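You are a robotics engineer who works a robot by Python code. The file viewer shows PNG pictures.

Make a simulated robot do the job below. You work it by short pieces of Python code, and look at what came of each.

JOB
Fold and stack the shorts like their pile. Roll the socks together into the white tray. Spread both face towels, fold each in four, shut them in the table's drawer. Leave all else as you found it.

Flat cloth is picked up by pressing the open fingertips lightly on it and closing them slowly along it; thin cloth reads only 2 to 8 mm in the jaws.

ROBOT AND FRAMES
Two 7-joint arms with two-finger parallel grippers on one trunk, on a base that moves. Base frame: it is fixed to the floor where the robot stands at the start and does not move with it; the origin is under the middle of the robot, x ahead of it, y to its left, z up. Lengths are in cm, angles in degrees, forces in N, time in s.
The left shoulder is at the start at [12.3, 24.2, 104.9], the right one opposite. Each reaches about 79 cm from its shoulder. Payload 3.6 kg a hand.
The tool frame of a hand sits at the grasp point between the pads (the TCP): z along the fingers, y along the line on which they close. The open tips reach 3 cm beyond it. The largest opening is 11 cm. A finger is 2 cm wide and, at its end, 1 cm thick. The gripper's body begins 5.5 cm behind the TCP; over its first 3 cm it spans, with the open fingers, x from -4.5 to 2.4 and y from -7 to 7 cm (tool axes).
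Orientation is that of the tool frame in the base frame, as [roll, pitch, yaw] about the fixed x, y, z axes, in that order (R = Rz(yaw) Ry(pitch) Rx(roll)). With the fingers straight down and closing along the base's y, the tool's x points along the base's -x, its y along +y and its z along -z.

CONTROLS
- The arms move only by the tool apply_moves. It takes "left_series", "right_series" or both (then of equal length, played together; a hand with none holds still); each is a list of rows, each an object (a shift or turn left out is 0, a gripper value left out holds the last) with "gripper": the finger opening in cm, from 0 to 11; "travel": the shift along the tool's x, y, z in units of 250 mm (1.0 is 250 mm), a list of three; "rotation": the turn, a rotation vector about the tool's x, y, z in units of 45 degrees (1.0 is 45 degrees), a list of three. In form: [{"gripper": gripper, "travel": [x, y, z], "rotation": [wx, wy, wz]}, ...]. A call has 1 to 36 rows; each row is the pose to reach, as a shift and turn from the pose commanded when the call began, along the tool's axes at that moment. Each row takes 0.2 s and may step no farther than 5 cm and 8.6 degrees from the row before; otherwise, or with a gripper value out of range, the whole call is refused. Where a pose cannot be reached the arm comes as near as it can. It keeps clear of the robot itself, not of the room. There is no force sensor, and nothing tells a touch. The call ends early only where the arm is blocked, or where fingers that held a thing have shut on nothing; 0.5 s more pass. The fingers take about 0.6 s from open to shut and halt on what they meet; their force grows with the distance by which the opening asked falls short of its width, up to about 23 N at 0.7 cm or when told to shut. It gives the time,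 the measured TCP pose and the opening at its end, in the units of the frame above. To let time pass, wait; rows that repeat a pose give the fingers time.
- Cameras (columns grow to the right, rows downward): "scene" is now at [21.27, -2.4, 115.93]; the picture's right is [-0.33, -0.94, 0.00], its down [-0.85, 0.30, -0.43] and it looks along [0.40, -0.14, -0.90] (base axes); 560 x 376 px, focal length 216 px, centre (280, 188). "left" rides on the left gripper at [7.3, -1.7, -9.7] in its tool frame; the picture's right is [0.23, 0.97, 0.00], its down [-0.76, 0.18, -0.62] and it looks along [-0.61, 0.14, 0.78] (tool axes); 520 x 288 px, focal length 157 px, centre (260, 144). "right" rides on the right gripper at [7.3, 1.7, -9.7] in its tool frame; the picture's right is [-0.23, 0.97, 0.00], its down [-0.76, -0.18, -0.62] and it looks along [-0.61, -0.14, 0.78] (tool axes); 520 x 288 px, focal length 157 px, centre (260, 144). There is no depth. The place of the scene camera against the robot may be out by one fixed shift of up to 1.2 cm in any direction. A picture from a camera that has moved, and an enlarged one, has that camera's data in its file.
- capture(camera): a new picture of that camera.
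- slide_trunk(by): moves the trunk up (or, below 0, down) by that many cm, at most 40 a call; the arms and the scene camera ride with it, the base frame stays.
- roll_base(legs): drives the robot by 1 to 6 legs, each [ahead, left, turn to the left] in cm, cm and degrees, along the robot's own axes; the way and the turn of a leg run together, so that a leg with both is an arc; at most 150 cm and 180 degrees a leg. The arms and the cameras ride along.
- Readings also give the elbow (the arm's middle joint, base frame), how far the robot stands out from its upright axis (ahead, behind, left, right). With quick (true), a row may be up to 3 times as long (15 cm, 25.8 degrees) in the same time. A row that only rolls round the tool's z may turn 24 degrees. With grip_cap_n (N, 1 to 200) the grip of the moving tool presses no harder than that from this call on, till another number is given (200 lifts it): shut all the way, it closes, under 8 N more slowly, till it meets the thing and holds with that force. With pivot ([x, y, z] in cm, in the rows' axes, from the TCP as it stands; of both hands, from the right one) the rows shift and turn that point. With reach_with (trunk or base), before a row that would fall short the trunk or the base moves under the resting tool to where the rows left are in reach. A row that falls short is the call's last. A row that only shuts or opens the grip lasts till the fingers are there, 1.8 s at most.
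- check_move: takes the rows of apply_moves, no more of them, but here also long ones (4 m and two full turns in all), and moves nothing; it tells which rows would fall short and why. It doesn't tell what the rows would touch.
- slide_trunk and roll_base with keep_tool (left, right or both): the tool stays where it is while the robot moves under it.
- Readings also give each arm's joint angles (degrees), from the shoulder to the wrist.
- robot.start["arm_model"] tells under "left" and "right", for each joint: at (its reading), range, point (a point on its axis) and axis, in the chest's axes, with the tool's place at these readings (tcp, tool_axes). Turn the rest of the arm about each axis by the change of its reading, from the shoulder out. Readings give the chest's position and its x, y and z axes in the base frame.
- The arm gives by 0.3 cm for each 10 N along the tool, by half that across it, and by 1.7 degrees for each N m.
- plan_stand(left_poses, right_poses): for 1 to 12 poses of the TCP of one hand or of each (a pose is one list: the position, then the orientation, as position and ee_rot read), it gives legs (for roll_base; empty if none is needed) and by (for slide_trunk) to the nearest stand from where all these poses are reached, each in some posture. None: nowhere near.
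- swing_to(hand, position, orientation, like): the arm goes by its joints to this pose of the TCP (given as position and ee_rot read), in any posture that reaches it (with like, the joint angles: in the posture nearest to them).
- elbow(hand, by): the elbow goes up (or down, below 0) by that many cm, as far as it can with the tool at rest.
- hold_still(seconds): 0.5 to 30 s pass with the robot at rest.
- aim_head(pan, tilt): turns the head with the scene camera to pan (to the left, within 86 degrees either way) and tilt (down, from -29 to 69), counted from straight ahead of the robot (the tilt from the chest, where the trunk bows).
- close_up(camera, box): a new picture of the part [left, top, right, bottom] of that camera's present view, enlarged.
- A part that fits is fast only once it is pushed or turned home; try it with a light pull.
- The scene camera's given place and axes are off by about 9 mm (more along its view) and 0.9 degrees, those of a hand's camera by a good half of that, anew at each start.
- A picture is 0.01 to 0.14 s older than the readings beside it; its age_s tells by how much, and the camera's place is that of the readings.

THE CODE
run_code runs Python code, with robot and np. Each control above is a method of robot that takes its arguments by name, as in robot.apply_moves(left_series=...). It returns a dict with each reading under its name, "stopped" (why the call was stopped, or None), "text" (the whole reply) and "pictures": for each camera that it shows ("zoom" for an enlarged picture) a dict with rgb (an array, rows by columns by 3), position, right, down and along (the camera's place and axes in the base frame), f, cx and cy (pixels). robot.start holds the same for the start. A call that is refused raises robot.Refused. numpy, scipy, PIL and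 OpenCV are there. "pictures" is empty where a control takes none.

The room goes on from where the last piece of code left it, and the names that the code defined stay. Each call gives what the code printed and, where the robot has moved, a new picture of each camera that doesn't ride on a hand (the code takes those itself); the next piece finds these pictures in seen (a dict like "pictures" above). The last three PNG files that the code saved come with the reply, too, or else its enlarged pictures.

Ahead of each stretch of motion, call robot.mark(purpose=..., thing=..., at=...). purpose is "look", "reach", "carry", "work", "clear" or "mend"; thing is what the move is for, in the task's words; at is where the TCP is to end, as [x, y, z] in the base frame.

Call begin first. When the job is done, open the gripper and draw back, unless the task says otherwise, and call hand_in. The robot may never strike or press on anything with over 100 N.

Request:
begin()

```text
The code runs in /workdir/runs/start0.
t: 0.0
left_position: [46.86, 9.51, 92.85]
left_ee_rot: [179.9, -0.1, 179.8]
left_width: 11.02
left_joint angles: [114.2, 30.6, -85.3, 112.8, -120.2, 117.3, -136.8]
left_elbow: [40.38, 37.61, 108.79]
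right_position: [45.48, -38.29, 93.81]
right_ee_rot: [-179.6, 0.5, -179.9]
right_width: 11.02
right_joint angles: [0.6, 124.1, 11.7, 116.4, 140.5, -82.9, 53.9]
right_elbow: [20.11, -49.71, 121.42]
trunk travel left (down, up): [-16.8, 59.5]
robot x, y, heading: [0.11, -0.02, -0.2]
stands out: [53.0, 27.0, 44.0, 58.0]
chest position: [10.51, -0.01, 105.49]
chest axes: [[0.9569, 0.0, -0.2903], [0.0, 1.0, 0.0001], [0.2903, -0.0001, 0.9569]]
head pan, tilt: [-19.5, 64.7]
at 0 s; pictures: scene
```

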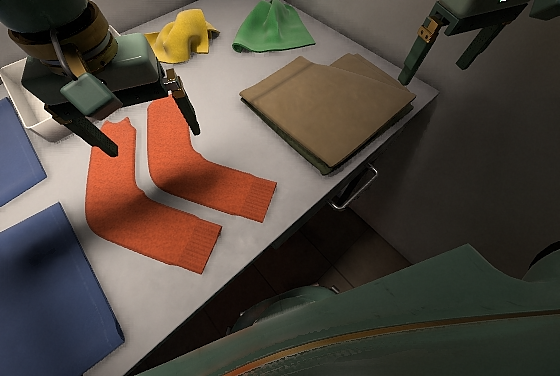

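```python
import json
from PIL import Image
s=robot.start
for k,v in s.items():
    if k not in('pictures',): print(k, v)
def cam(p): return {k:v for k,v in p.items() if k!='rgb'}
print(cam(s['pictures']['scene']))
def save(p,name,sc=2):
    im=Image.fromarray(np.asarray(p['rgb']).astype(np.uint8))
    im=im.resize((im.width*sc,im.height*sc),Image.LANCZOS); im.save(name)
for c in ['scene','left','right']:
    r=robot.capture(camera=c)
    p=r['pictures'][c]; print(cam(p)); save(p,c+'.png')
```

```text
stopped None
text t: 0.0
left_position: [46.86, 9.51, 92.85]
left_ee_rot: [179.9, -0.1, 179.8]
left_width: 11.02
left_joint angles: [114.2, 30.6, -85.3, 112.8, -120.2, 117.3, -136.8]
left_elbow: [40.38, 37.61, 108.79]
right_position: [45.48, -38.29, 93.81]
right_ee_rot: [-179.6, 0.5, -179.9]
right_width: 11.02
right_joint angles: [0.6, 124.1, 11.7, 116.4, 140.5, -82.9, 53.9]
right_elbow: [20.11, -49.71, 121.42]
trunk travel left (down, up): [-16.8, 59.5]
robot x, y, heading: [0.11, -0.02, -0.2]
stands out: [53.0, 27.0, 44.0, 58.0]
chest position: [10.51, -0.01, 105.49]
chest axes: [[0.9569, 0.0, -0.2903], [0.0, 1.0, 0.0001], [0.2903, -0.0001, 0.9569]]
head pan, tilt: [-19.5, 64.7]
t 0.0
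left_position [46.86, 9.51, 92.85]
left_ee_rot [179.9, -0.1, 179.8]
left_width 11.02
left_joint angles [114.2, 30.6, -85.3, 112.8, -120.2, 117.3, -136.8]
left_elbow [40.38, 37.61, 108.79]
right_position [45.48, -38.29, 93.81]
right_ee_rot [-179.6, 0.5, -179.9]
right_width 11.02
right_joint angles [0.6, 124.1, 11.7, 116.4, 140.5, -82.9, 53.9]
right_elbow [20.11, -49.71, 121.42]
trunk travel left (down, up) [-16.8, 59.5]
robot x, y, heading [0.11, -0.02, -0.2]
stands out [53.0, 27.0, 44.0, 58.0]
chest position [10.51, -0.01, 105.49]
chest axes [[0.9569, 0.0, -0.2903], [0.0, 1.0, 0.0001], [0.2903, -0.0001, 0.9569]]
head pan, tilt [-19.5, 64.7]
arm_model {'left': {'at': [114.19, 30.61, -85.3, 112.78, -120.19, 117.32, -136.78], 'range': [[-66.0, 170.0], [-23.0, 147.0], [-147.0, 147.0], [2.0, 144.0], [-164.0, 164.0], [-164.0, 164.0], [-172.0, 172.0]], 'point': [[1.93, 17.38, 0.01], [1.93, 24.18, 0.01], [9.27, 28.95, 3.31], [27.67, 37.57, 11.85], [31.11, 28.86, 14.27], [32.9, 9.51, 16.7], [34.49, 9.52, 11.43]], 'axis': [[0.0, -1.0, 0.0001], [-0.4103, 0.0001, 0.9119], [-0.7849, -0.5092, -0.3531], [0.447, -0.0707, -0.8917], [-0.0916, 0.988, -0.1243], [0.4255, 0.6277, 0.6519], [-0.289, -0.0015, 0.9573]], 'slides': [False, False, False, False, False, False, False], 'tcp': [38.39, 9.54, -1.49], 'tool_axes': [[-0.9573, 0.0043, -0.289], [0.0037, 1.0, 0.0027], [0.289, 0.0015, -0.9573]]}, 'right': {'at': [0.65, 124.07, 11.71, 116.45, 140.46, -82.85, 53.93], 'range': [[-66.0, 170.0], [-23.0, 147.0], [-147.0, 147.0], [2.0, 144.0], [-164.0, 164.0], [-164.0, 164.0], [-172.0, 172.0]], 'point': [[1.92, -17.36, 0.01], [1.92, -24.16, 0.01], [1.86, -31.91, 5.26], [4.56, -49.67, 18.02], [13.91, -47.35, 18.9], [31.1, -38.13, 17.16], [32.74, -38.17, 11.92]], 'axis': [[0.0, -1.0, 0.0001], [-0.9999,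 0.0, -0.0119], [-0.0067, -0.8283, 0.5603], [-0.2126, 0.5487, 0.8086], [0.8779, 0.4706, -0.0886], [0.8176, -0.5119, -0.2636], [0.2992, -0.0079, -0.9542]], 'slides': [False, False, False, False, False, False, False], 'tcp': [36.78, -38.28, -0.96], 'tool_axes': [[-0.9542, -0.0026, -0.2992], [-0.0001, 1.0, -0.0083], [0.2992, -0.0079, -0.9542]]}}
{'position': array([ 21.27,  -2.4 , 115.93]), 'right': array([-3.330e-01, -9.429e-01,  1.000e-04]), 'down': array([-0.8525,  0.301 , -0.4274]), 'along': array([ 0.403 , -0.1424, -0.9041]), 'f': 215.8, 'cx': 280.0, 'cy': 188.0, 'age_s': 0.116}
{'position': array([ 21.27,  -2.4 , 115.93]), 'right': array([-3.330e-01, -9.429e-01,  1.000e-04]), 'down': array([-0.8525,  0.301 , -0.4274]), 'along': array([ 0.403 , -0.1424, -0.9041]), 'f': 215.8, 'cx': 280.0, 'cy': 188.0, 'age_s': 0.116}
{'position': array([ 39.55,   7.9 , 102.55]), 'right': array([-0.2251,  0.9743,  0.0039]), 'down': array([0.7637, 0.1739, 0.6218]), 'along': array([ 0.6052,  0.1429, -0.7832]), 'f': 157.2, 'cx': 260.0, 'cy': 144.0, 'age_s': 0.12}
{'position': array([ 38.04, -36.59, 103.51]), 'right': array([ 0.2228,  0.9749, -0.0041]), 'down': array([ 0.7574, -0.1705,  0.6303]), 'along': array([ 0.6137, -0.1436, -0.7764]), 'f': 157.2, 'cx': 260.0, 'cy': 144.0, 'age_s': 0.131}
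at 0 s; pictures: scene.png, left.png, right.png
```

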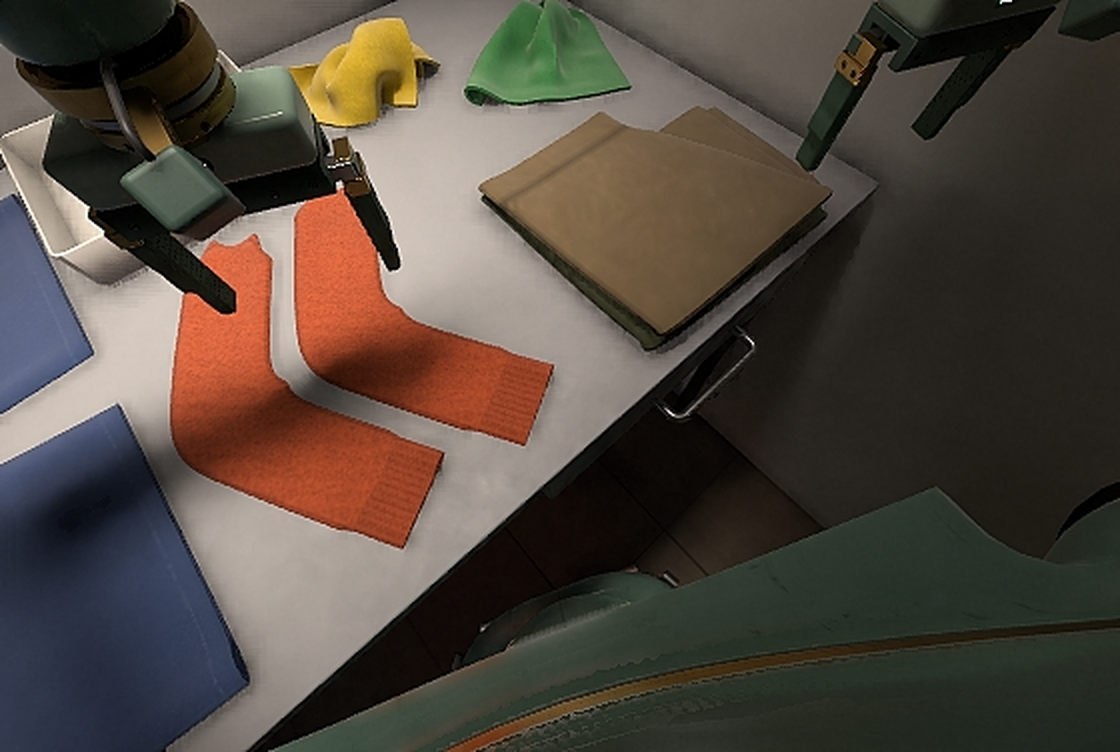

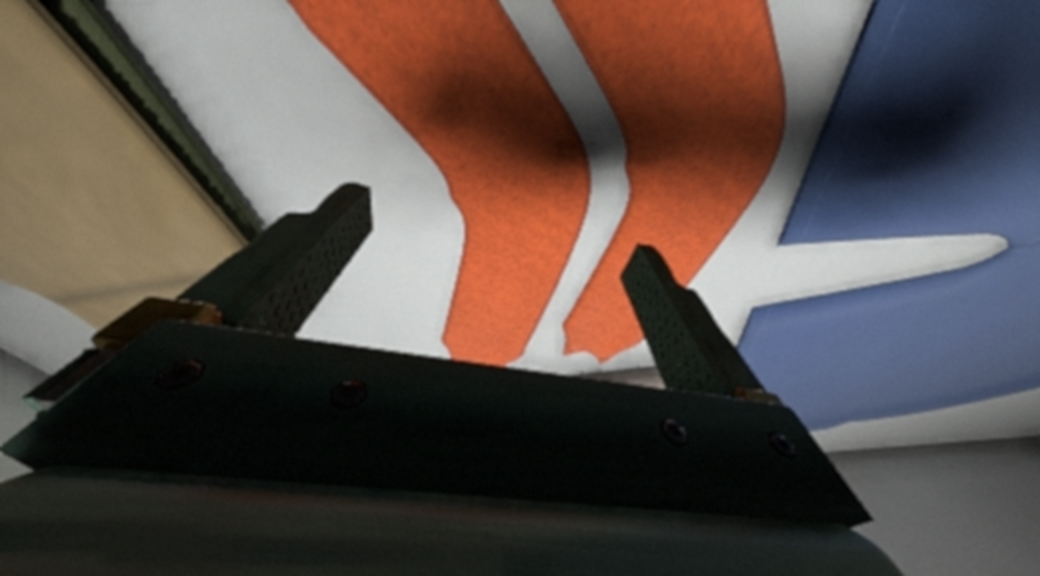

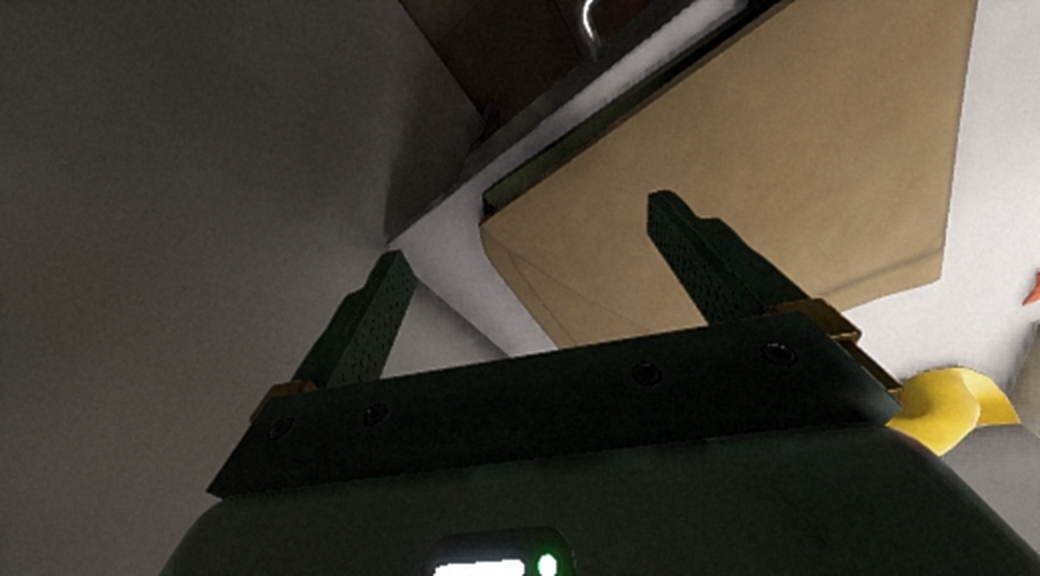

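```python
import cv2, time
from scipy.spatial.transform import Rotation as Rot
def ray(p,u,v):
    d=np.array(p['along'])+np.array(p['right'])*(u-p['cx'])/p['f']+np.array(p['down'])*(v-p['cy'])/p['f']
    return np.array(p['position'],float),d/np.linalg.norm(d)
def onz(p,u,v,z):
    o,d=ray(p,u,v); return o+d*(z-o[2])/d[2]
def tri(*obs):
    A=np.zeros((3,3));b=np.zeros(3)
    for p,u,v in obs:
        o,d=ray(p,u,v);M=np.eye(3)-np.outer(d,d);A+=M;b+=M@o
    x=np.linalg.solve(A,b)
    return x,[float(np.linalg.norm(np.cross(x-ray(p,u,v)[0],ray(p,u,v)[1]))) for p,u,v in obs]
def proj(p,X):
    d=np.asarray(X,float)-np.array(p['position']);z=d@np.array(p['along'])
    return np.stack([p['cx']+p['f']*(d@np.array(p['right']))/z,p['cy']+p['f']*(d@np.array(p['down']))/z],-1)
def cap(c): return robot.capture(camera=c)['pictures'][c]
S0=cap('scene');L0=cap('left');R0=cap('right')
np.set_printoptions(precision=2,suppress=True)
print(tri((S0,119/2,404/2),(L0,779/2,244/2)))
print(tri((S0,93/2,353/2),(L0,751/2,309/2)))
print(tri((S0,878/2,185/2),(R0,387/2,243/2)))
print('pile',tri((S0,832/2,190/2),(R0,480/2,228/2)))
print('pile',tri((S0,601/2,112/2),(R0,940/2,280/2)))
robot.mark(purpose='look',thing='shorts')
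r=robot.aim_head(pan=35,tilt=55)
print(r['text'])
S1=cap('scene');save(S1,'a.png')
```

```text
(array([46.58, 28.69, 82.25]), [0.5539180741494756, 0.5539180741494644])
(array([52.45, 30.85, 82.51]), [0.46254937412667785, 0.4625493741266999])
(array([ 48.69, -51.13,  80.02]), [0.5052663840903898, 0.5052663840903899])
pile (array([ 47.51, -42.05,  83.06]), [0.5497551430847226, 0.5497551430847096])
pile (array([ 53.17, -17.69,  91.53]), [1.1681018050501464, 1.1681018050501588])
t: 1.6
left_position: [46.86, 9.54, 92.87]
left_ee_rot: [179.9, -0.2, 179.8]
left_width: 11.02
left_joint angles: [114.2, 30.6, -85.3, 112.8, -120.1, 117.3, -136.8]
left_elbow: [40.38, 37.61, 108.79]
right_position: [45.5, -38.28, 93.8]
right_ee_rot: [-179.6, 0.5, -179.9]
right_width: 11.02
right_joint angles: [0.5, 124.1, 11.8, 116.4, 140.5, -82.8, 53.9]
right_elbow: [20.11, -49.71, 121.42]
trunk travel left (down, up): [-16.8, 59.5]
robot x, y, heading: [0.11, -0.02, -0.2]
stands out: [53.0, 27.0, 44.0, 58.0]
chest position: [10.51, -0.01, 105.49]
chest axes: [[0.9569, 0.0, -0.2903], [0.0, 1.0, 0.0001], [0.2903, -0.0001, 0.9569]]
head pan, tilt: [35.0, 55.0]
at 2 s; pictures: scene, a.png
```

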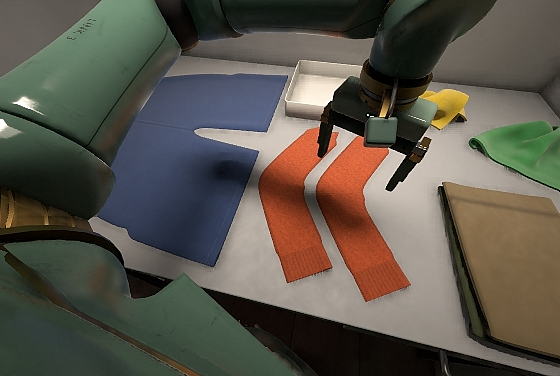

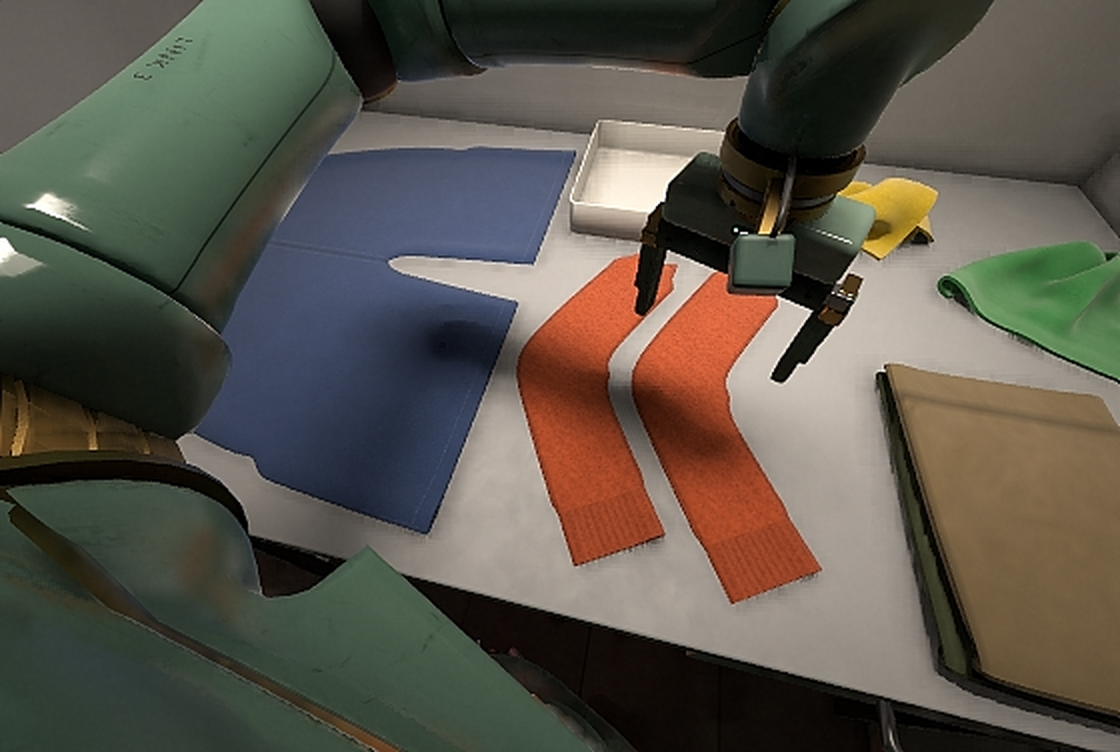

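```python
ZT=81.0
def ortho(p,x0,x1,y0,y1,z=None,s=8,T=None,grid=10):
    # image: up = +x, left = +y (in frame T: (origin xy, angle))
    z=ZT if z is None else z
    xs=np.arange(x1,x0,-1/s);ys=np.arange(y1,y0,-1/s)
    X,Y=np.meshgrid(xs,ys,indexing='ij')
    P=np.stack([X,Y,np.full_like(X,z)],-1)
    if T is not None: P=T(P)
    uv=proj(p,P).astype(np.float32)
    zz=(P-np.array(p['position']))@np.array(p['along'])
    uv[zz<=0]=-100
    im=cv2.remap(np.ascontiguousarray(p['rgb']).astype(np.uint8),uv[...,0]-0.5,uv[...,1]-0.5,cv2.INTER_CUBIC)
    if grid:
        ov=im.copy()
        for x in np.arange(np.ceil(x0/grid)*grid,x1,grid):
            r=int(round((x1-x)*s));cv2.line(ov,(0,r),(im.shape[1],r),(0,255,255),1)
        for y in np.arange(np.ceil(y0/grid)*grid,y1,grid):
            c=int(round((y1-y)*s));cv2.line(ov,(c,0),(c,im.shape[0]),(0,255,255),1)
        im=cv2.addWeighted(ov,0.35,im,0.65,0)
        for x in np.arange(np.ceil(x0/grid)*grid,x1,grid):
            r=int(round((x1-x)*s));cv2.putText(im,'%g'%x,(2,r-2),0,0.45,(255,255,0),1)
        for y in np.arange(np.ceil(y0/grid)*grid,y1,grid):
            c=int(round((y1-y)*s));cv2.putText(im,'%g'%y,(c+2,12),0,0.45,(255,255,0),1)
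    return im
def sv(im,n): Image.fromarray(im).save(n)
sv(ortho(S0,0,110,-70,90,s=7),'a.png');sv(ortho(S1,0,110,-70,90,s=7),'b.png')
for p,pts in [(S0,[(878,185),(250,749),(540,490)]),(S1,[(255,535),(1110,752),(1078,185),(365,112)])]:
    for u,v in pts: print(onz(p,u/2,v/2,ZT))
```

```text
[ 47.41 -49.81  81.  ]
[18.68 19.4  81.  ]
[27.91 -3.06 81.  ]
[15.11 30.79 81.  ]
[ 38.46 -25.97  81.  ]
[114.62 -23.64  81.  ]
[69.56 81.17 81.  ]
at 2 s; pictures: a.png, b.png
```

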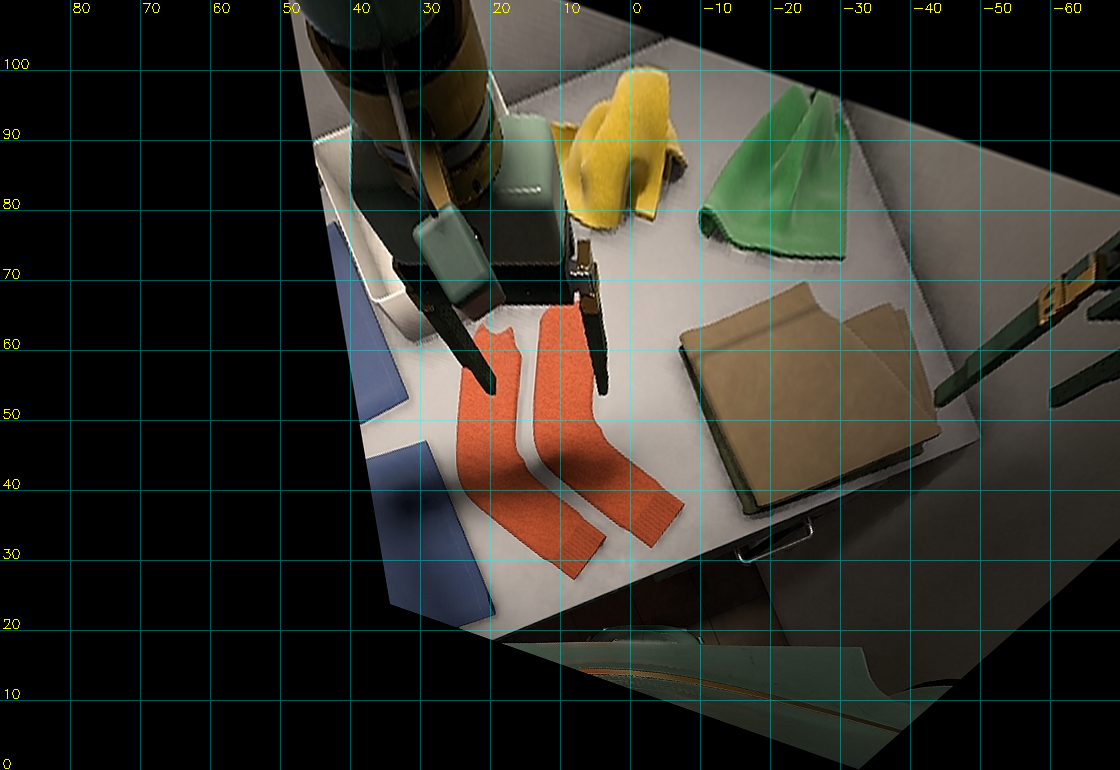

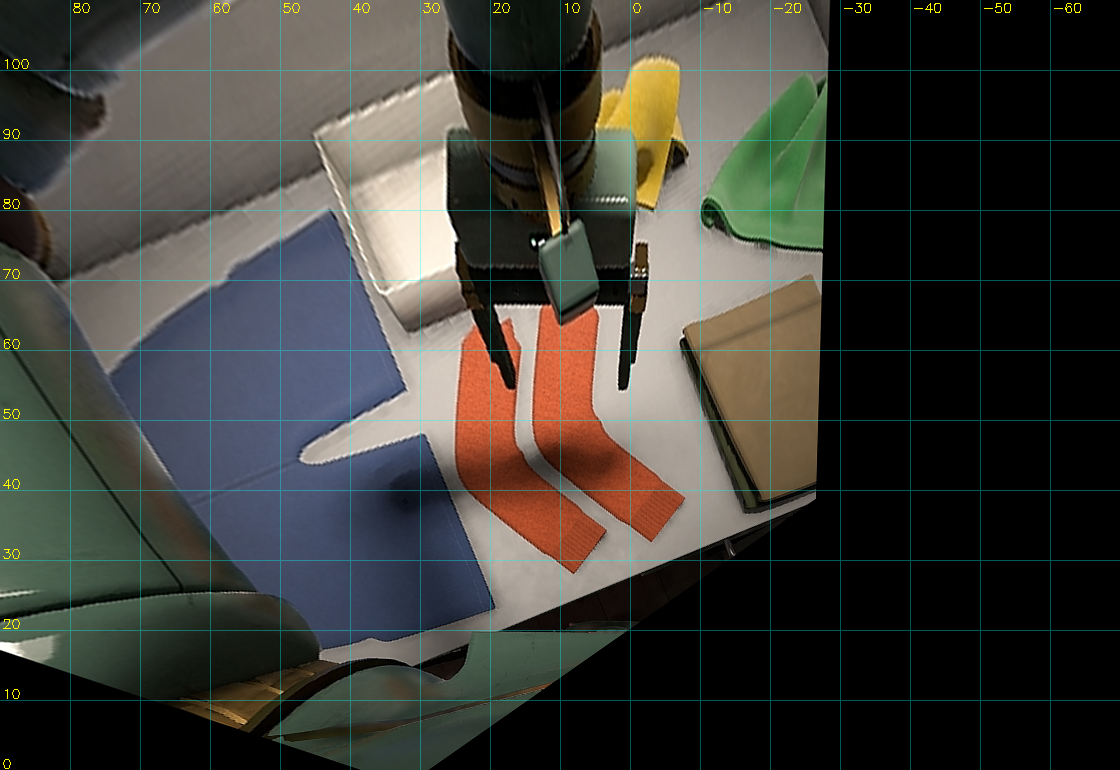

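```python
TH=np.radians(22.5)
RT=np.array([[np.cos(TH),-np.sin(TH),0],[np.sin(TH),np.cos(TH),0],[0,0,1]])
def t2b(P): return np.asarray(P,float)@RT.T
def b2t(P): return np.asarray(P,float)@RT
z=robot.close_up(camera='right',box=[220,0,520,180])['pictures']['zoom']
print(z['rgb'].shape); save(z,'a.png',1)
sv(ortho(S0,20,70,-70,-20,z=84,s=18,T=t2b,grid=5),'b.png')
robot.mark(purpose='look',thing='shorts and the way to them')
r=robot.aim_head(pan=80,tilt=50)
S2=cap('scene');save(S2,'c.png')
```

```text
(288, 520, 3)
at 3 s; pictures: scene, a.png, b.png, c.png
```

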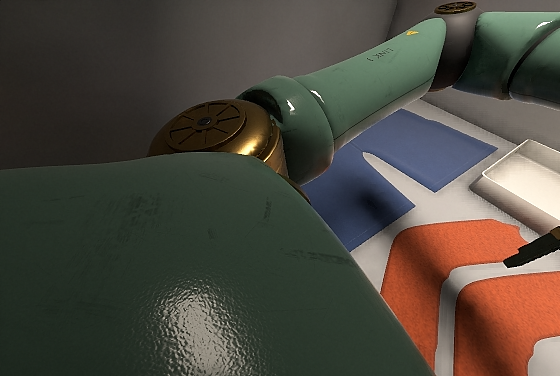

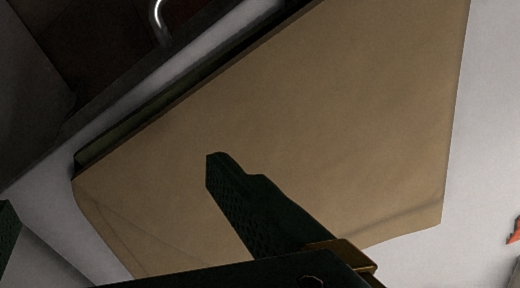

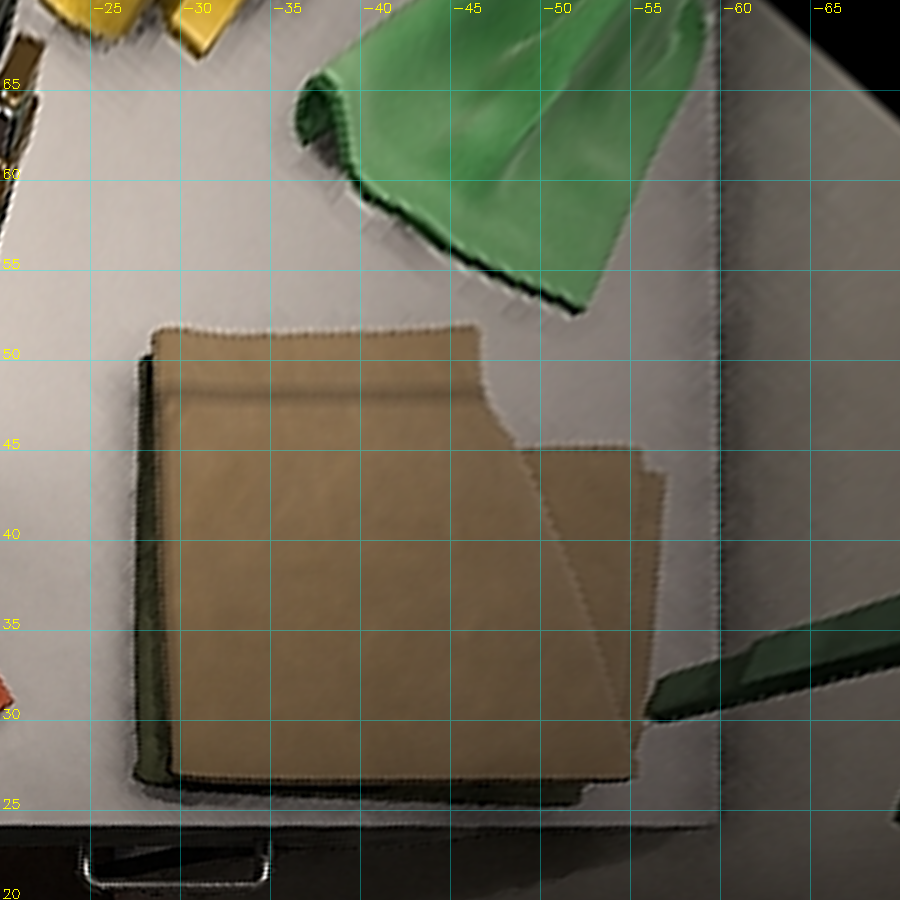

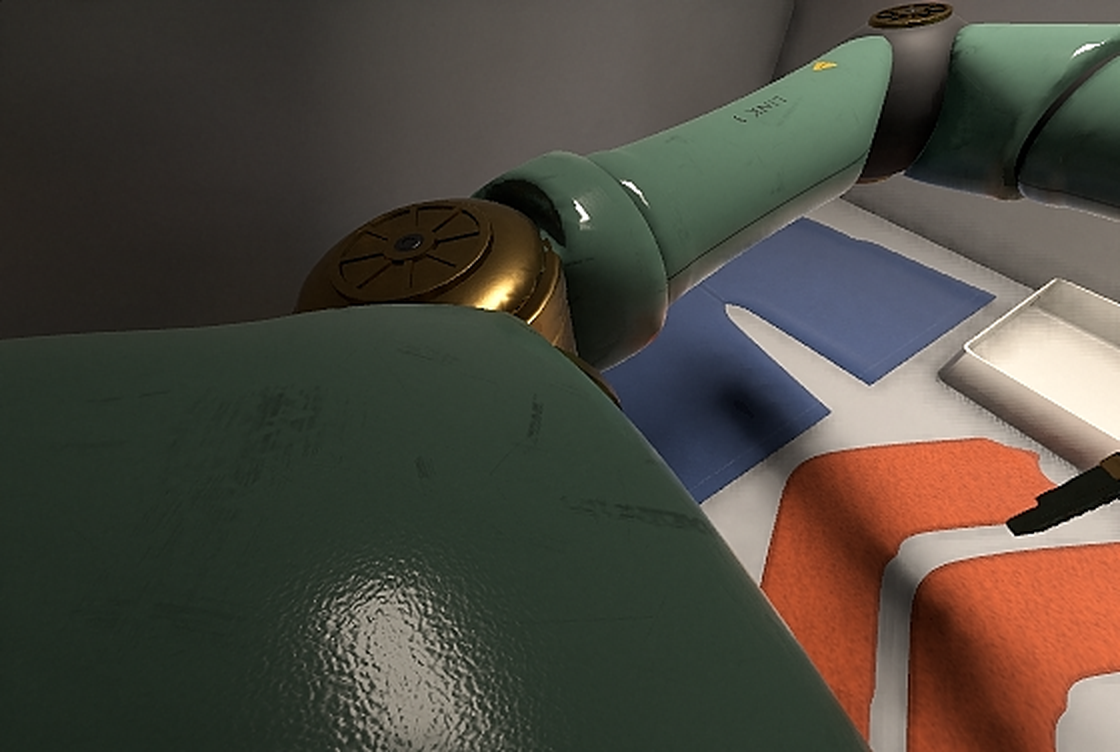

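```python
a=ortho(S1,15,105,-20,80,s=7,T=t2b);b=ortho(S2,15,105,-20,80,s=7,T=t2b)
sv(np.hstack([a,b]),'a.png')
for u,v in [(802,218),(995,295),(870,385),(832,412),(727,305),(835,195)]: print(b2t(onz(S2,u/2,v/2,ZT)))
for u,v in [(575,152),(533,263),(517,301),(430,533),(390,262)]: print(b2t(onz(S1,u/2,v/2,ZT)))
# wall corner direction
for u,v in [(793,0),(778,75)]:
    o,d=ray(S2,u/2,v/2);o=b2t(o);d=b2t(d);print(o+d*(98-o[0])/d[0])
def Rdown(yaw=0,lean=0,side=0):
    # tool orientation in the table frame: fingers down, closing along b; lean>0: fingertips point ahead (+a); then yaw about z
    R0=np.diag([-1.,1,-1])
    return Rot.from_euler('z',yaw,degrees=True).as_matrix()@Rot.from_euler('x',side,degrees=True).as_matrix()@Rot.from_euler('y',-lean,degrees=True).as_matrix()@R0
def pose_b(p,R): return list(map(float,t2b(p)))+list(map(float,Rot.from_matrix(RT@R).as_euler('xyz',degrees=True)))
for lean in [0,20,35,50]:
    r=robot.plan_stand(left_poses=[pose_b([78,52,83],Rdown(0,lean))],right_poses=[pose_b([86,13,83],Rdown(0,lean))])
    print(lean,r if r is None else r.get('text'))
```

```text
[86.12 35.76 81.  ]
[91.5   9.38 81.  ]
[63.22  9.15 81.  ]
[56.49  9.13 81.  ]
[59.92 27.11 81.  ]
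[97.26 37.58 81.  ]
[89.98  8.95 81.  ]
[62.71  8.85 81.  ]
[55.89  9.01 81.  ]
[28.98  8.79 81.  ]
[59.01 26.45 81.  ]
[ 98.    58.34 103.99]
[98.   56.65 94.23]
0 legs: None
by: None
20 legs: None
by: None
35 legs: [[7.5, 22.5, 0.0], [0.0, 0.0, 30.0]]
by: 10.0
50 legs: [[7.5, 22.5, 0.0], [0.0, 0.0, 30.0]]
by: 10.0
at 3 s; pictures: scene, a.png
```

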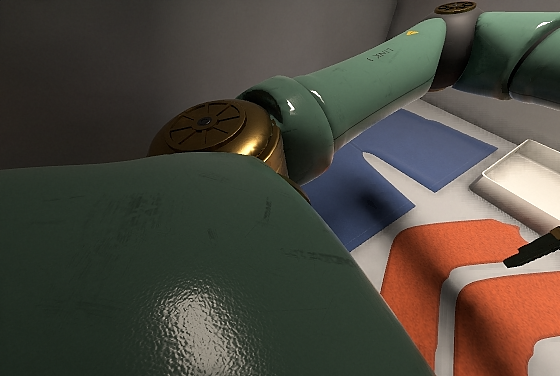

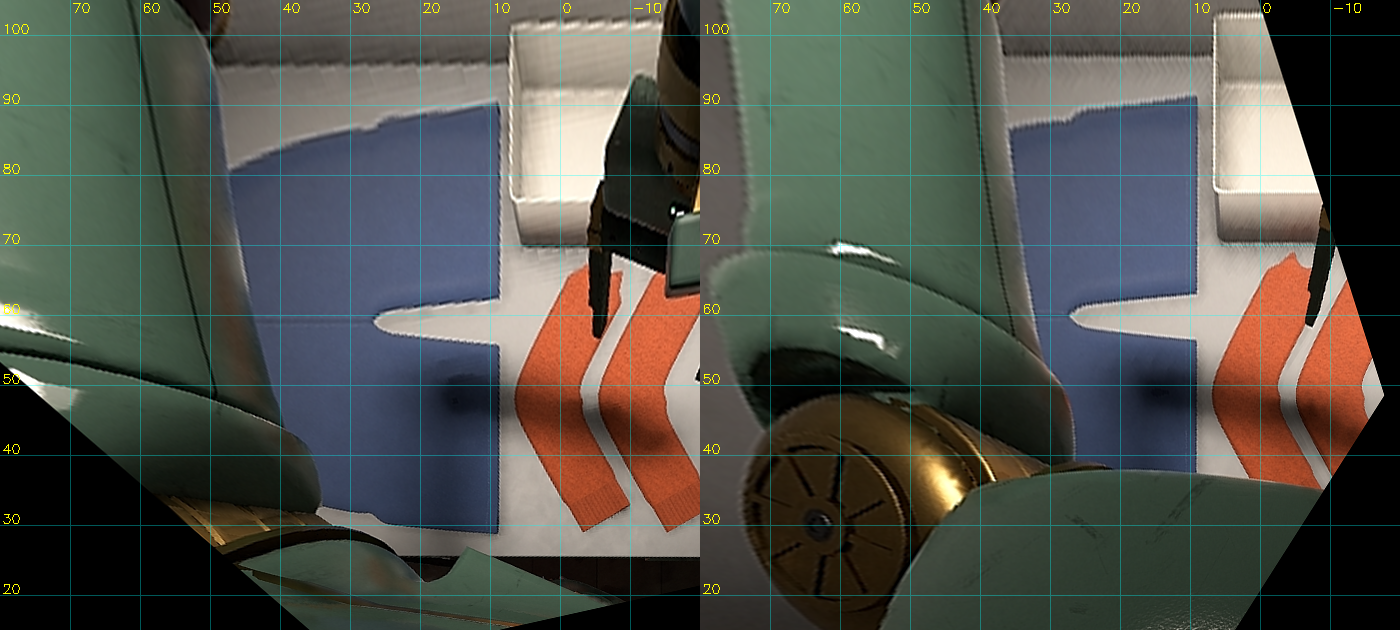

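```python
robot.mark(purpose='reach',thing='shorts')
r=robot.slide_trunk(by=10);print(r['text'])
r=robot.roll_base(legs=[[0,4,22.7]]);print(r['text'])
r=robot.aim_head(pan=25,tilt=48)
S3=cap('scene');save(S3,'a.png');print(cam(S3))
```

```text
t: 4.9
left_position: [46.94, 9.53, 102.74]
left_ee_rot: [179.8, -0.3, 179.8]
left_width: 11.02
left_joint angles: [118.5, 27.8, -100.9, 103.5, -106.2, 101.9, -138.5]
left_elbow: [35.9, 36.19, 123.9]
right_position: [45.57, -38.33, 103.72]
right_ee_rot: [-179.6, 0.2, -179.7]
right_width: 11.02
right_joint angles: [-14.0, 134.4, 10.9, 107.3, 146.4, -74.0, 43.0]
right_elbow: [20.0, -46.1, 134.39]
trunk travel left (down, up): [-26.8, 49.5]
robot x, y, heading: [0.12, -0.02, -0.2]
stands out: [53.0, 27.0, 42.0, 54.0]
chest position: [6.46, -0.02, 115.61]
chest axes: [[0.9841, 0.0, -0.1774], [0.0, 1.0, 0.0002], [0.1774, -0.0001, 0.9841]]
head pan, tilt: [80.0, 49.9]
t: 6.6
left_position: [38.94, 30.48, 102.8]
left_ee_rot: [179.8, -0.2, -157.7]
left_width: 11.02
left_joint angles: [118.6, 27.9, -100.8, 103.6, -106.2, 102.0, -138.5]
left_elbow: [18.59, 50.99, 123.91]
right_position: [56.0, -14.3, 103.81]
right_ee_rot: [-179.6, 0.3, -157.3]
right_width: 11.02
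right_joint angles: [-13.9, 134.4, 10.9, 107.3, 146.4, -74.1, 43.1]
right_elbow: [35.42, -31.2, 134.39]
trunk travel left (down, up): [-26.9, 49.4]
robot x, y, heading: [-0.6, 3.65, 22.4]
stands out: [53.0, 30.0, 42.0, 54.0]
chest position: [5.22, 6.16, 115.61]
chest axes: [[0.9094, 0.3764, -0.1768], [-0.3824, 0.924, 0.0006], [0.1636, 0.0671, 0.9842]]
head pan, tilt: [80.0, 49.9]
{'position': array([ 14.29,  14.34, 128.91]), 'right': array([ 0.74, -0.68, -0.  ]), 'down': array([-0.5 , -0.55, -0.67]), 'along': array([ 0.45,  0.49, -0.74]), 'f': 215.8, 'cx': 280.0, 'cy': 188.0, 'age_s': 0.123}
at 8 s; pictures: scene, a.png
```

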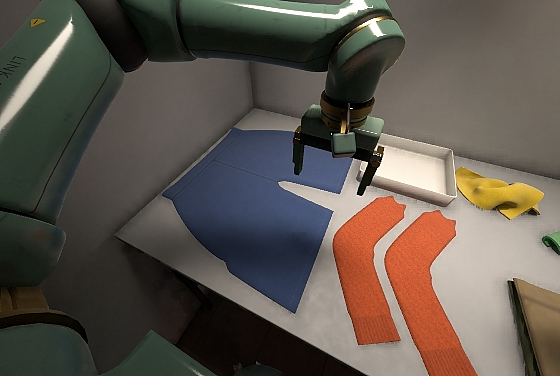

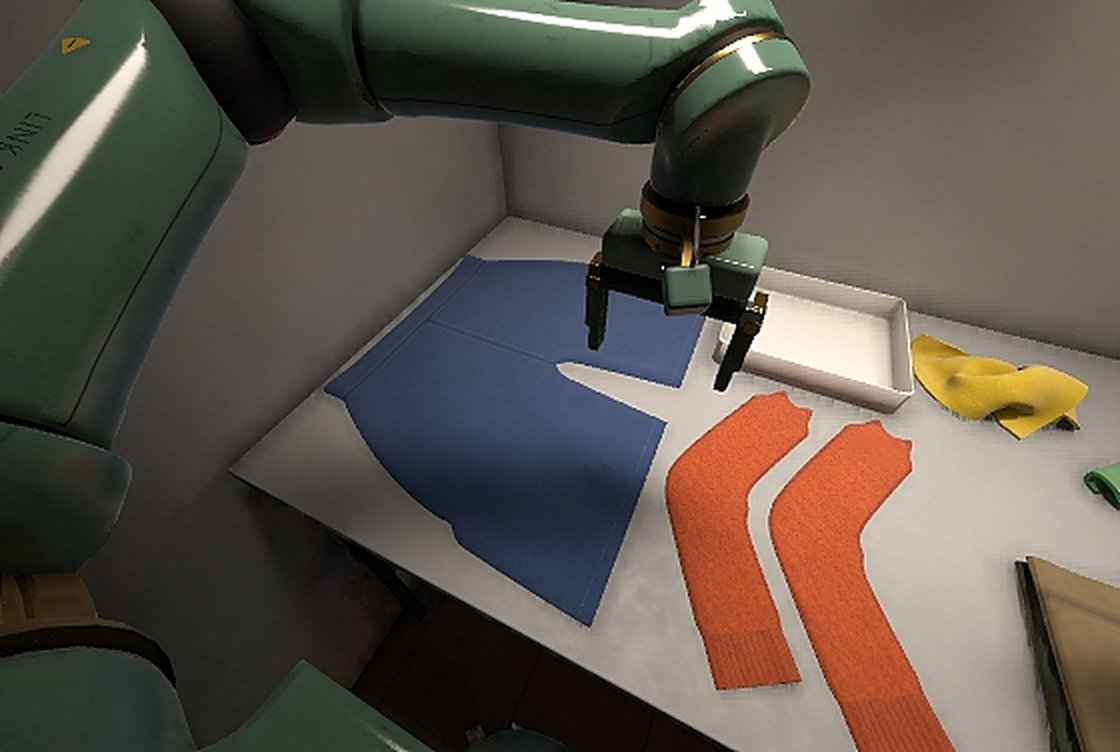

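```python
sv(ortho(S3,15,105,-40,70,s=9,T=t2b),'a.png')
for n,(u,v) in dict(tFL=(229,471),tBL=(509,216),tF=(735,750),wN=(324,390),wF=(468,256),hNo=(590,627),hNi=(667,423),hFi=(681,387),cr=(556,365),tB=(1119,360)).items(): print(n,b2t(onz(S3,u/2,v/2,ZT)))
for a,b,c in [((590,627),(430,533),None),((667,423),(517,301),(832,412)),((681,387),(533,263),(870,385)),((718,689),(574,566),None),((801,681),(664,536),None)]:
    x,e=tri((S3,a[0]/2,a[1]/2),(S1,b[0]/2,b[1]/2));print(b2t(x),e)
print('floor/wall',b2t(onz(S3,353/2,688/2,0)),b2t(onz(S3,397/2,612/2,0)))
L3=cap('left');R3=cap('right');save(L3,'b.png');save(R3,'c.png')
```

```text
tFL [25.97 56.7  81.  ]
tBL [96.79 56.7  81.  ]
tF [25.7  -5.13 81.  ]
wN [40.9 55.9 81. ]
wF [79.28 56.17 81.  ]
hNo [29.02  9.36 81.  ]
hNi [56.14  9.15 81.  ]
hFi [63.29  9.04 81.  ]
cr [59.61 27.49 81.  ]
tB [ 97.19 -50.93  81.  ]
[29.37  9.41 79.21] [0.037887532298709704, 0.03788753229871192]
[56.49  9.19 80.45] [0.06537681779078473, 0.0653768177907691]
[63.94  9.13 80.1 ] [0.15659838081279193, 0.15659838081278915]
[29.33 -3.18 80.29] [0.13413908140180314, 0.13413908140178843]
[ 33.23 -10.05  80.18] [0.11008025386059427, 0.11008025386058592]
floor/wall [10.02 59.38  0.  ] [27.89 60.52  0.  ]
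at 8 s; pictures: a.png, b.png, c.png
```

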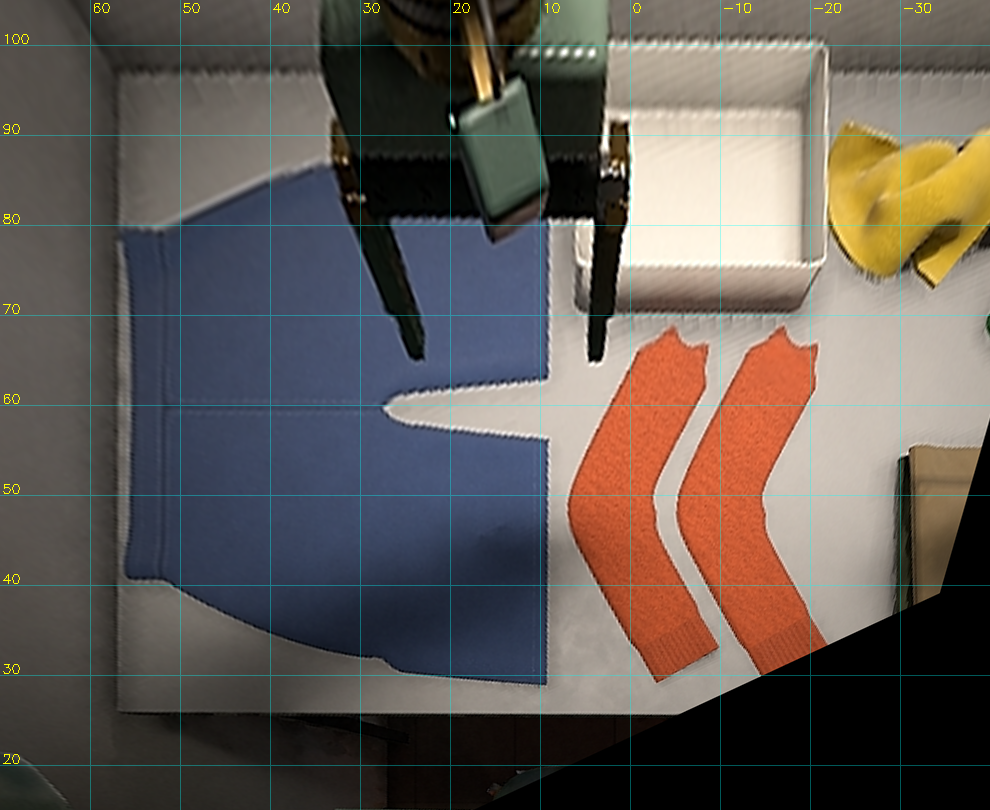

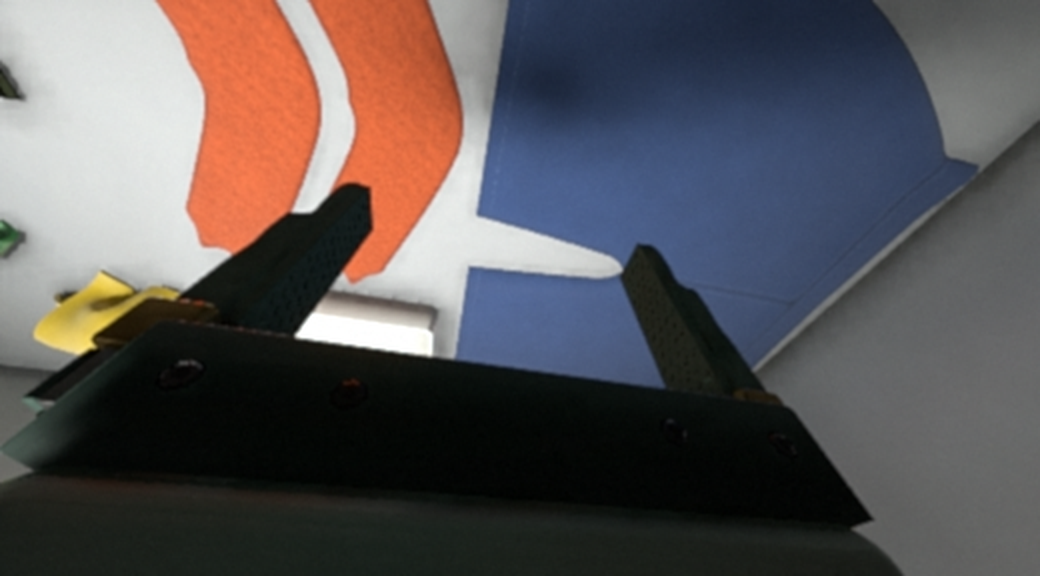

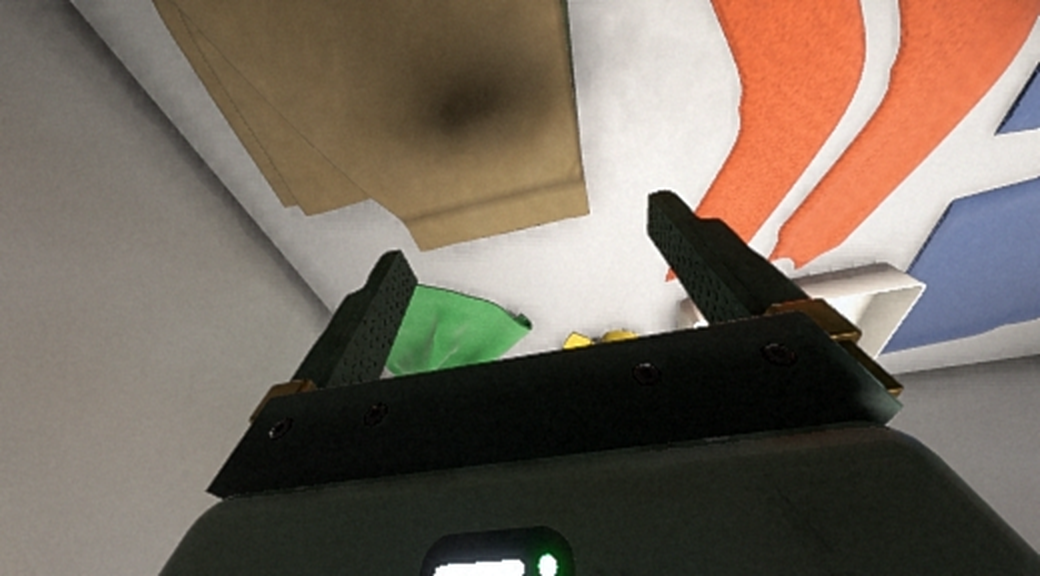

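```python
from scipy.optimize import least_squares
OBS=[('s',S0,dict(hNi=(119,404),hFi=(93,353),hNo=(249,682),s1L=(403,548),s1R=(444,452),s2L=(526,445),s2R=(554,365),tFR=(878,185),pWL=(479,188),pWR=(601,112),pFR=(832,190))),
('s',S1,dict(hNi=(517,301),hFi=(533,263),hNo=(430,533),hFo=(575,152),s1L=(574,566),s1R=(664,536),s2L=(731,604),s2R=(821,570),pWL=(886,365))),
('s',S2,dict(hNi=(832,412),hFi=(870,385),hFo=(995,295))),
('s',S3,dict(hNi=(667,423),hFi=(681,387),hNo=(590,627),s1L=(718,689),s1R=(801,681),wN=(324,390),pWL=(1029,557))),
('l',L0,dict(hNi=(779,244),hFi=(751,309))),
('l',L3,dict(hNi=(478,215),hFi=(470,267),wN=(978,165))),
('r',R0,dict(tFR=(387,243),pWL=(940,280),pFR=(480,228))),
('r',R3,dict(hNi=(996,133),hFi=(950,200),pWL=(588,214),pWR=(421,250)))]
names=sorted({k for o in OBS for k in o[2]})
def corr(p,c):
    M=np.stack([p['right'],p['down'],p['along']],1).astype(float)
    q=dict(p);q['position']=np.array(p['position'])+M@c[:3]
    M2=M@Rot.from_rotvec(np.radians(c[3:])).as_matrix()
    q['right'],q['down'],q['along']=M2.T
    return q
def res(x):
    C=dict(s=x[:6],l=x[6:12],r=x[12:18]);zt=x[18];P=dict(zip(names,x[19:].reshape(-1,3)))
    e=[]
    for k,p,d in OBS:
        q=corr(p,C[k])
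        for n,uv in d.items(): e+=list((proj(q,P[n])-np.array(uv)/2)/0.7)
    e+=list(C['s'][:3]/np.array([.45,.45,.7]))+list(C['s'][3:]/.55)
    for k in 'lr': e+=list(C[k][:3]/.4)+list(C[k][3:]/.4)
    for n in names:
        if n[0]!='p': e.append((P[n][2]-zt-(0 if n[0]=='t' else 0.3))/0.1)
    return np.array(e)
P0=[]
for n in names:
    for k,p,d in OBS:
        if n in d: P0.append(onz(p,d[n][0]/2,d[n][1]/2,81));break
sol=least_squares(res,np.r_[np.zeros(18),81,np.ravel(P0)],loss='soft_l1')
x=sol.x;print(x[:18].reshape(3,6),x[18],np.sqrt(np.mean(sol.fun**2)))
cov=np.linalg.inv(sol.jac.T@sol.jac);print(np.sqrt(np.diag(cov))[:19])
for n,p in zip(names,x[19:].reshape(-1,3)):print(n,b2t(p))
CAL=dict(scene=x[:6].copy(),left=x[6:12].copy(),right=x[12:18].copy())
```

```text
[[-0.54 -0.52 -0.3   0.03 -0.61 -0.17]
 [-0.05  0.38  0.13 -0.15 -0.71  0.39]
 [ 0.13 -0.13  0.26  0.03  0.09  0.59]] 80.18234582714456 0.6266662936273338
[0.15 0.24 0.27 0.22 0.19 0.2  0.28 0.33 0.32 0.4  0.42 0.3  0.32 0.32
 0.33 0.36 0.33 0.29 0.37]
hFi [63.85 10.36 80.45]
hFo [92.21 10.78 80.48]
hNi [56.68 10.36 80.5 ]
hNo [29.09 10.35 80.5 ]
pFR [ 28.51 -56.99  82.81]
pWL [ 54.67 -29.14  82.51]
pWR [ 55.06 -48.11  82.42]
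s1L [29.38 -2.29 80.47]
s1R [33.4  -9.12 80.49]
s2L [ 29.37 -14.65  80.47]
s2R [ 33.48 -21.58  80.48]
tFR [ 25.98 -65.37  80.17]
wN [40.77 58.35 80.5 ]
at 8 s; pictures: none, as the robot has not moved
```

```python
ZT=80.2
def cap(c): return corr(robot.capture(camera=c)['pictures'][c],CAL[c])
def T(p,u,v,z=None,sc=2): return b2t(onz(p,u/sc,v/sc,ZT+0.3 if z is None else z))
S3c=corr(S3,CAL['scene']);L3c=corr(L3,CAL['left']);R3c=corr(R3,CAL['right'])
for n,(u,v) in dict(tFL=(229,471),tBL=(509,216),tF=(735,750),wN=(324,390),wF=(468,256),cr=(556,365),tB=(1119,360)).items(): print(n,T(S3c,u,v))
print('floor/wall',T(S3c,353,688,0),T(S3c,397,612,0))
print('L3 table edge',T(L3c,1038,120),T(L3c,760,370))
AM=robot.start['arm_model']
def fk_chest(h,q):
    m=AM[h];R=np.eye(3);t=np.zeros(3);pts=[]
    for i in range(7):
        p=np.array(m['point'][i]);a=np.array(m['axis'][i]);a=a/np.linalg.norm(a)
        pts.append(R@p+t)
        Ri=Rot.from_rotvec(a*np.radians(q[i]-m['at'][i])).as_matrix()
        t=R@(p-Ri@p)+t;R=R@Ri
    return R@np.array(m['tcp'])+t,R@np.array(m['tool_axes']).T,np.array(pts)
def chest_T(a,b,hd,zc):
    # chest pose in the table frame for a base pose and chest height
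    pitch=np.radians(np.clip(16.88-(zc-105.49)*0.658,0,40))
    Rz=Rot.from_euler('z',hd,degrees=True).as_matrix()
    return np.array([a,b,0])+Rz@np.array([35.9*np.sin(pitch),0,zc]),Rz@Rot.from_euler('y',pitch).as_matrix()
def fk(h,q,C):
    p,R,pts=fk_chest(h,q);return C[0]+C[1]@p,C[1]@R,C[0]+pts@C[1].T
ST={}
def upd(r):
    ST.update({k:v for k,v in r.items() if k!='pictures'});return r
upd(r)
def curC(): return b2t(ST['chest position']),RT.T@np.array(ST['chest axes']).T
def meas(h): return b2t(ST[h+'_position']),RT.T@Rot.from_euler('xyz',ST[h+'_ee_rot'],degrees=True).as_matrix()
def base():
    x,y,hd=ST['robot x, y, heading'];p=b2t([x,y,0]);return np.array([p[0],p[1],hd-22.5])
for h in ['left','right']:
    p,R,pts=fk(h,ST[h+'_joint angles'],curC());print(p,meas(h)[0],pts[3],b2t(ST[h+'_elbow']))
print(base(),curC()[0],chest_T(*base(),115.61)[0])
print(robot.check_move(left_series=[dict(travel=[-0.4,0,0.2])]))
```

```text
tFL [25.54 58.98 80.5 ]
tBL [98.1  59.51 80.5 ]
tF [25.81 -4.48 80.5 ]
wN [40.88 58.27 80.5 ]
wF [80.2  58.83 80.5 ]
cr [60.19 29.17 80.5 ]
tB [ 98.53 -50.05  80.5 ]
floor/wall [ 9.15 60.95  0.  ] [27.13 62.25  0.  ]
L3 table edge [36.43 59.34 80.5 ] [74.31 59.58 80.5 ]
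[ 47.55  13.27 102.89] [ 47.65  13.31 102.81] [ 36.71  39.98 123.91] [ 36.69  39.99 123.91]
[ 46.19 -34.61 103.87] [ 46.27 -34.59 103.85] [ 20.74 -42.32 134.41] [ 20.78 -42.38 134.39]
[ 0.84  3.6  -0.1 ] [  7.19   3.74 115.61] [  7.21   3.59 115.61]
{'stopped': None, 'text': 'every row is in reach', 'every row is in reach': '', 'pictures': {}}
at 8 s; pictures: scene
```

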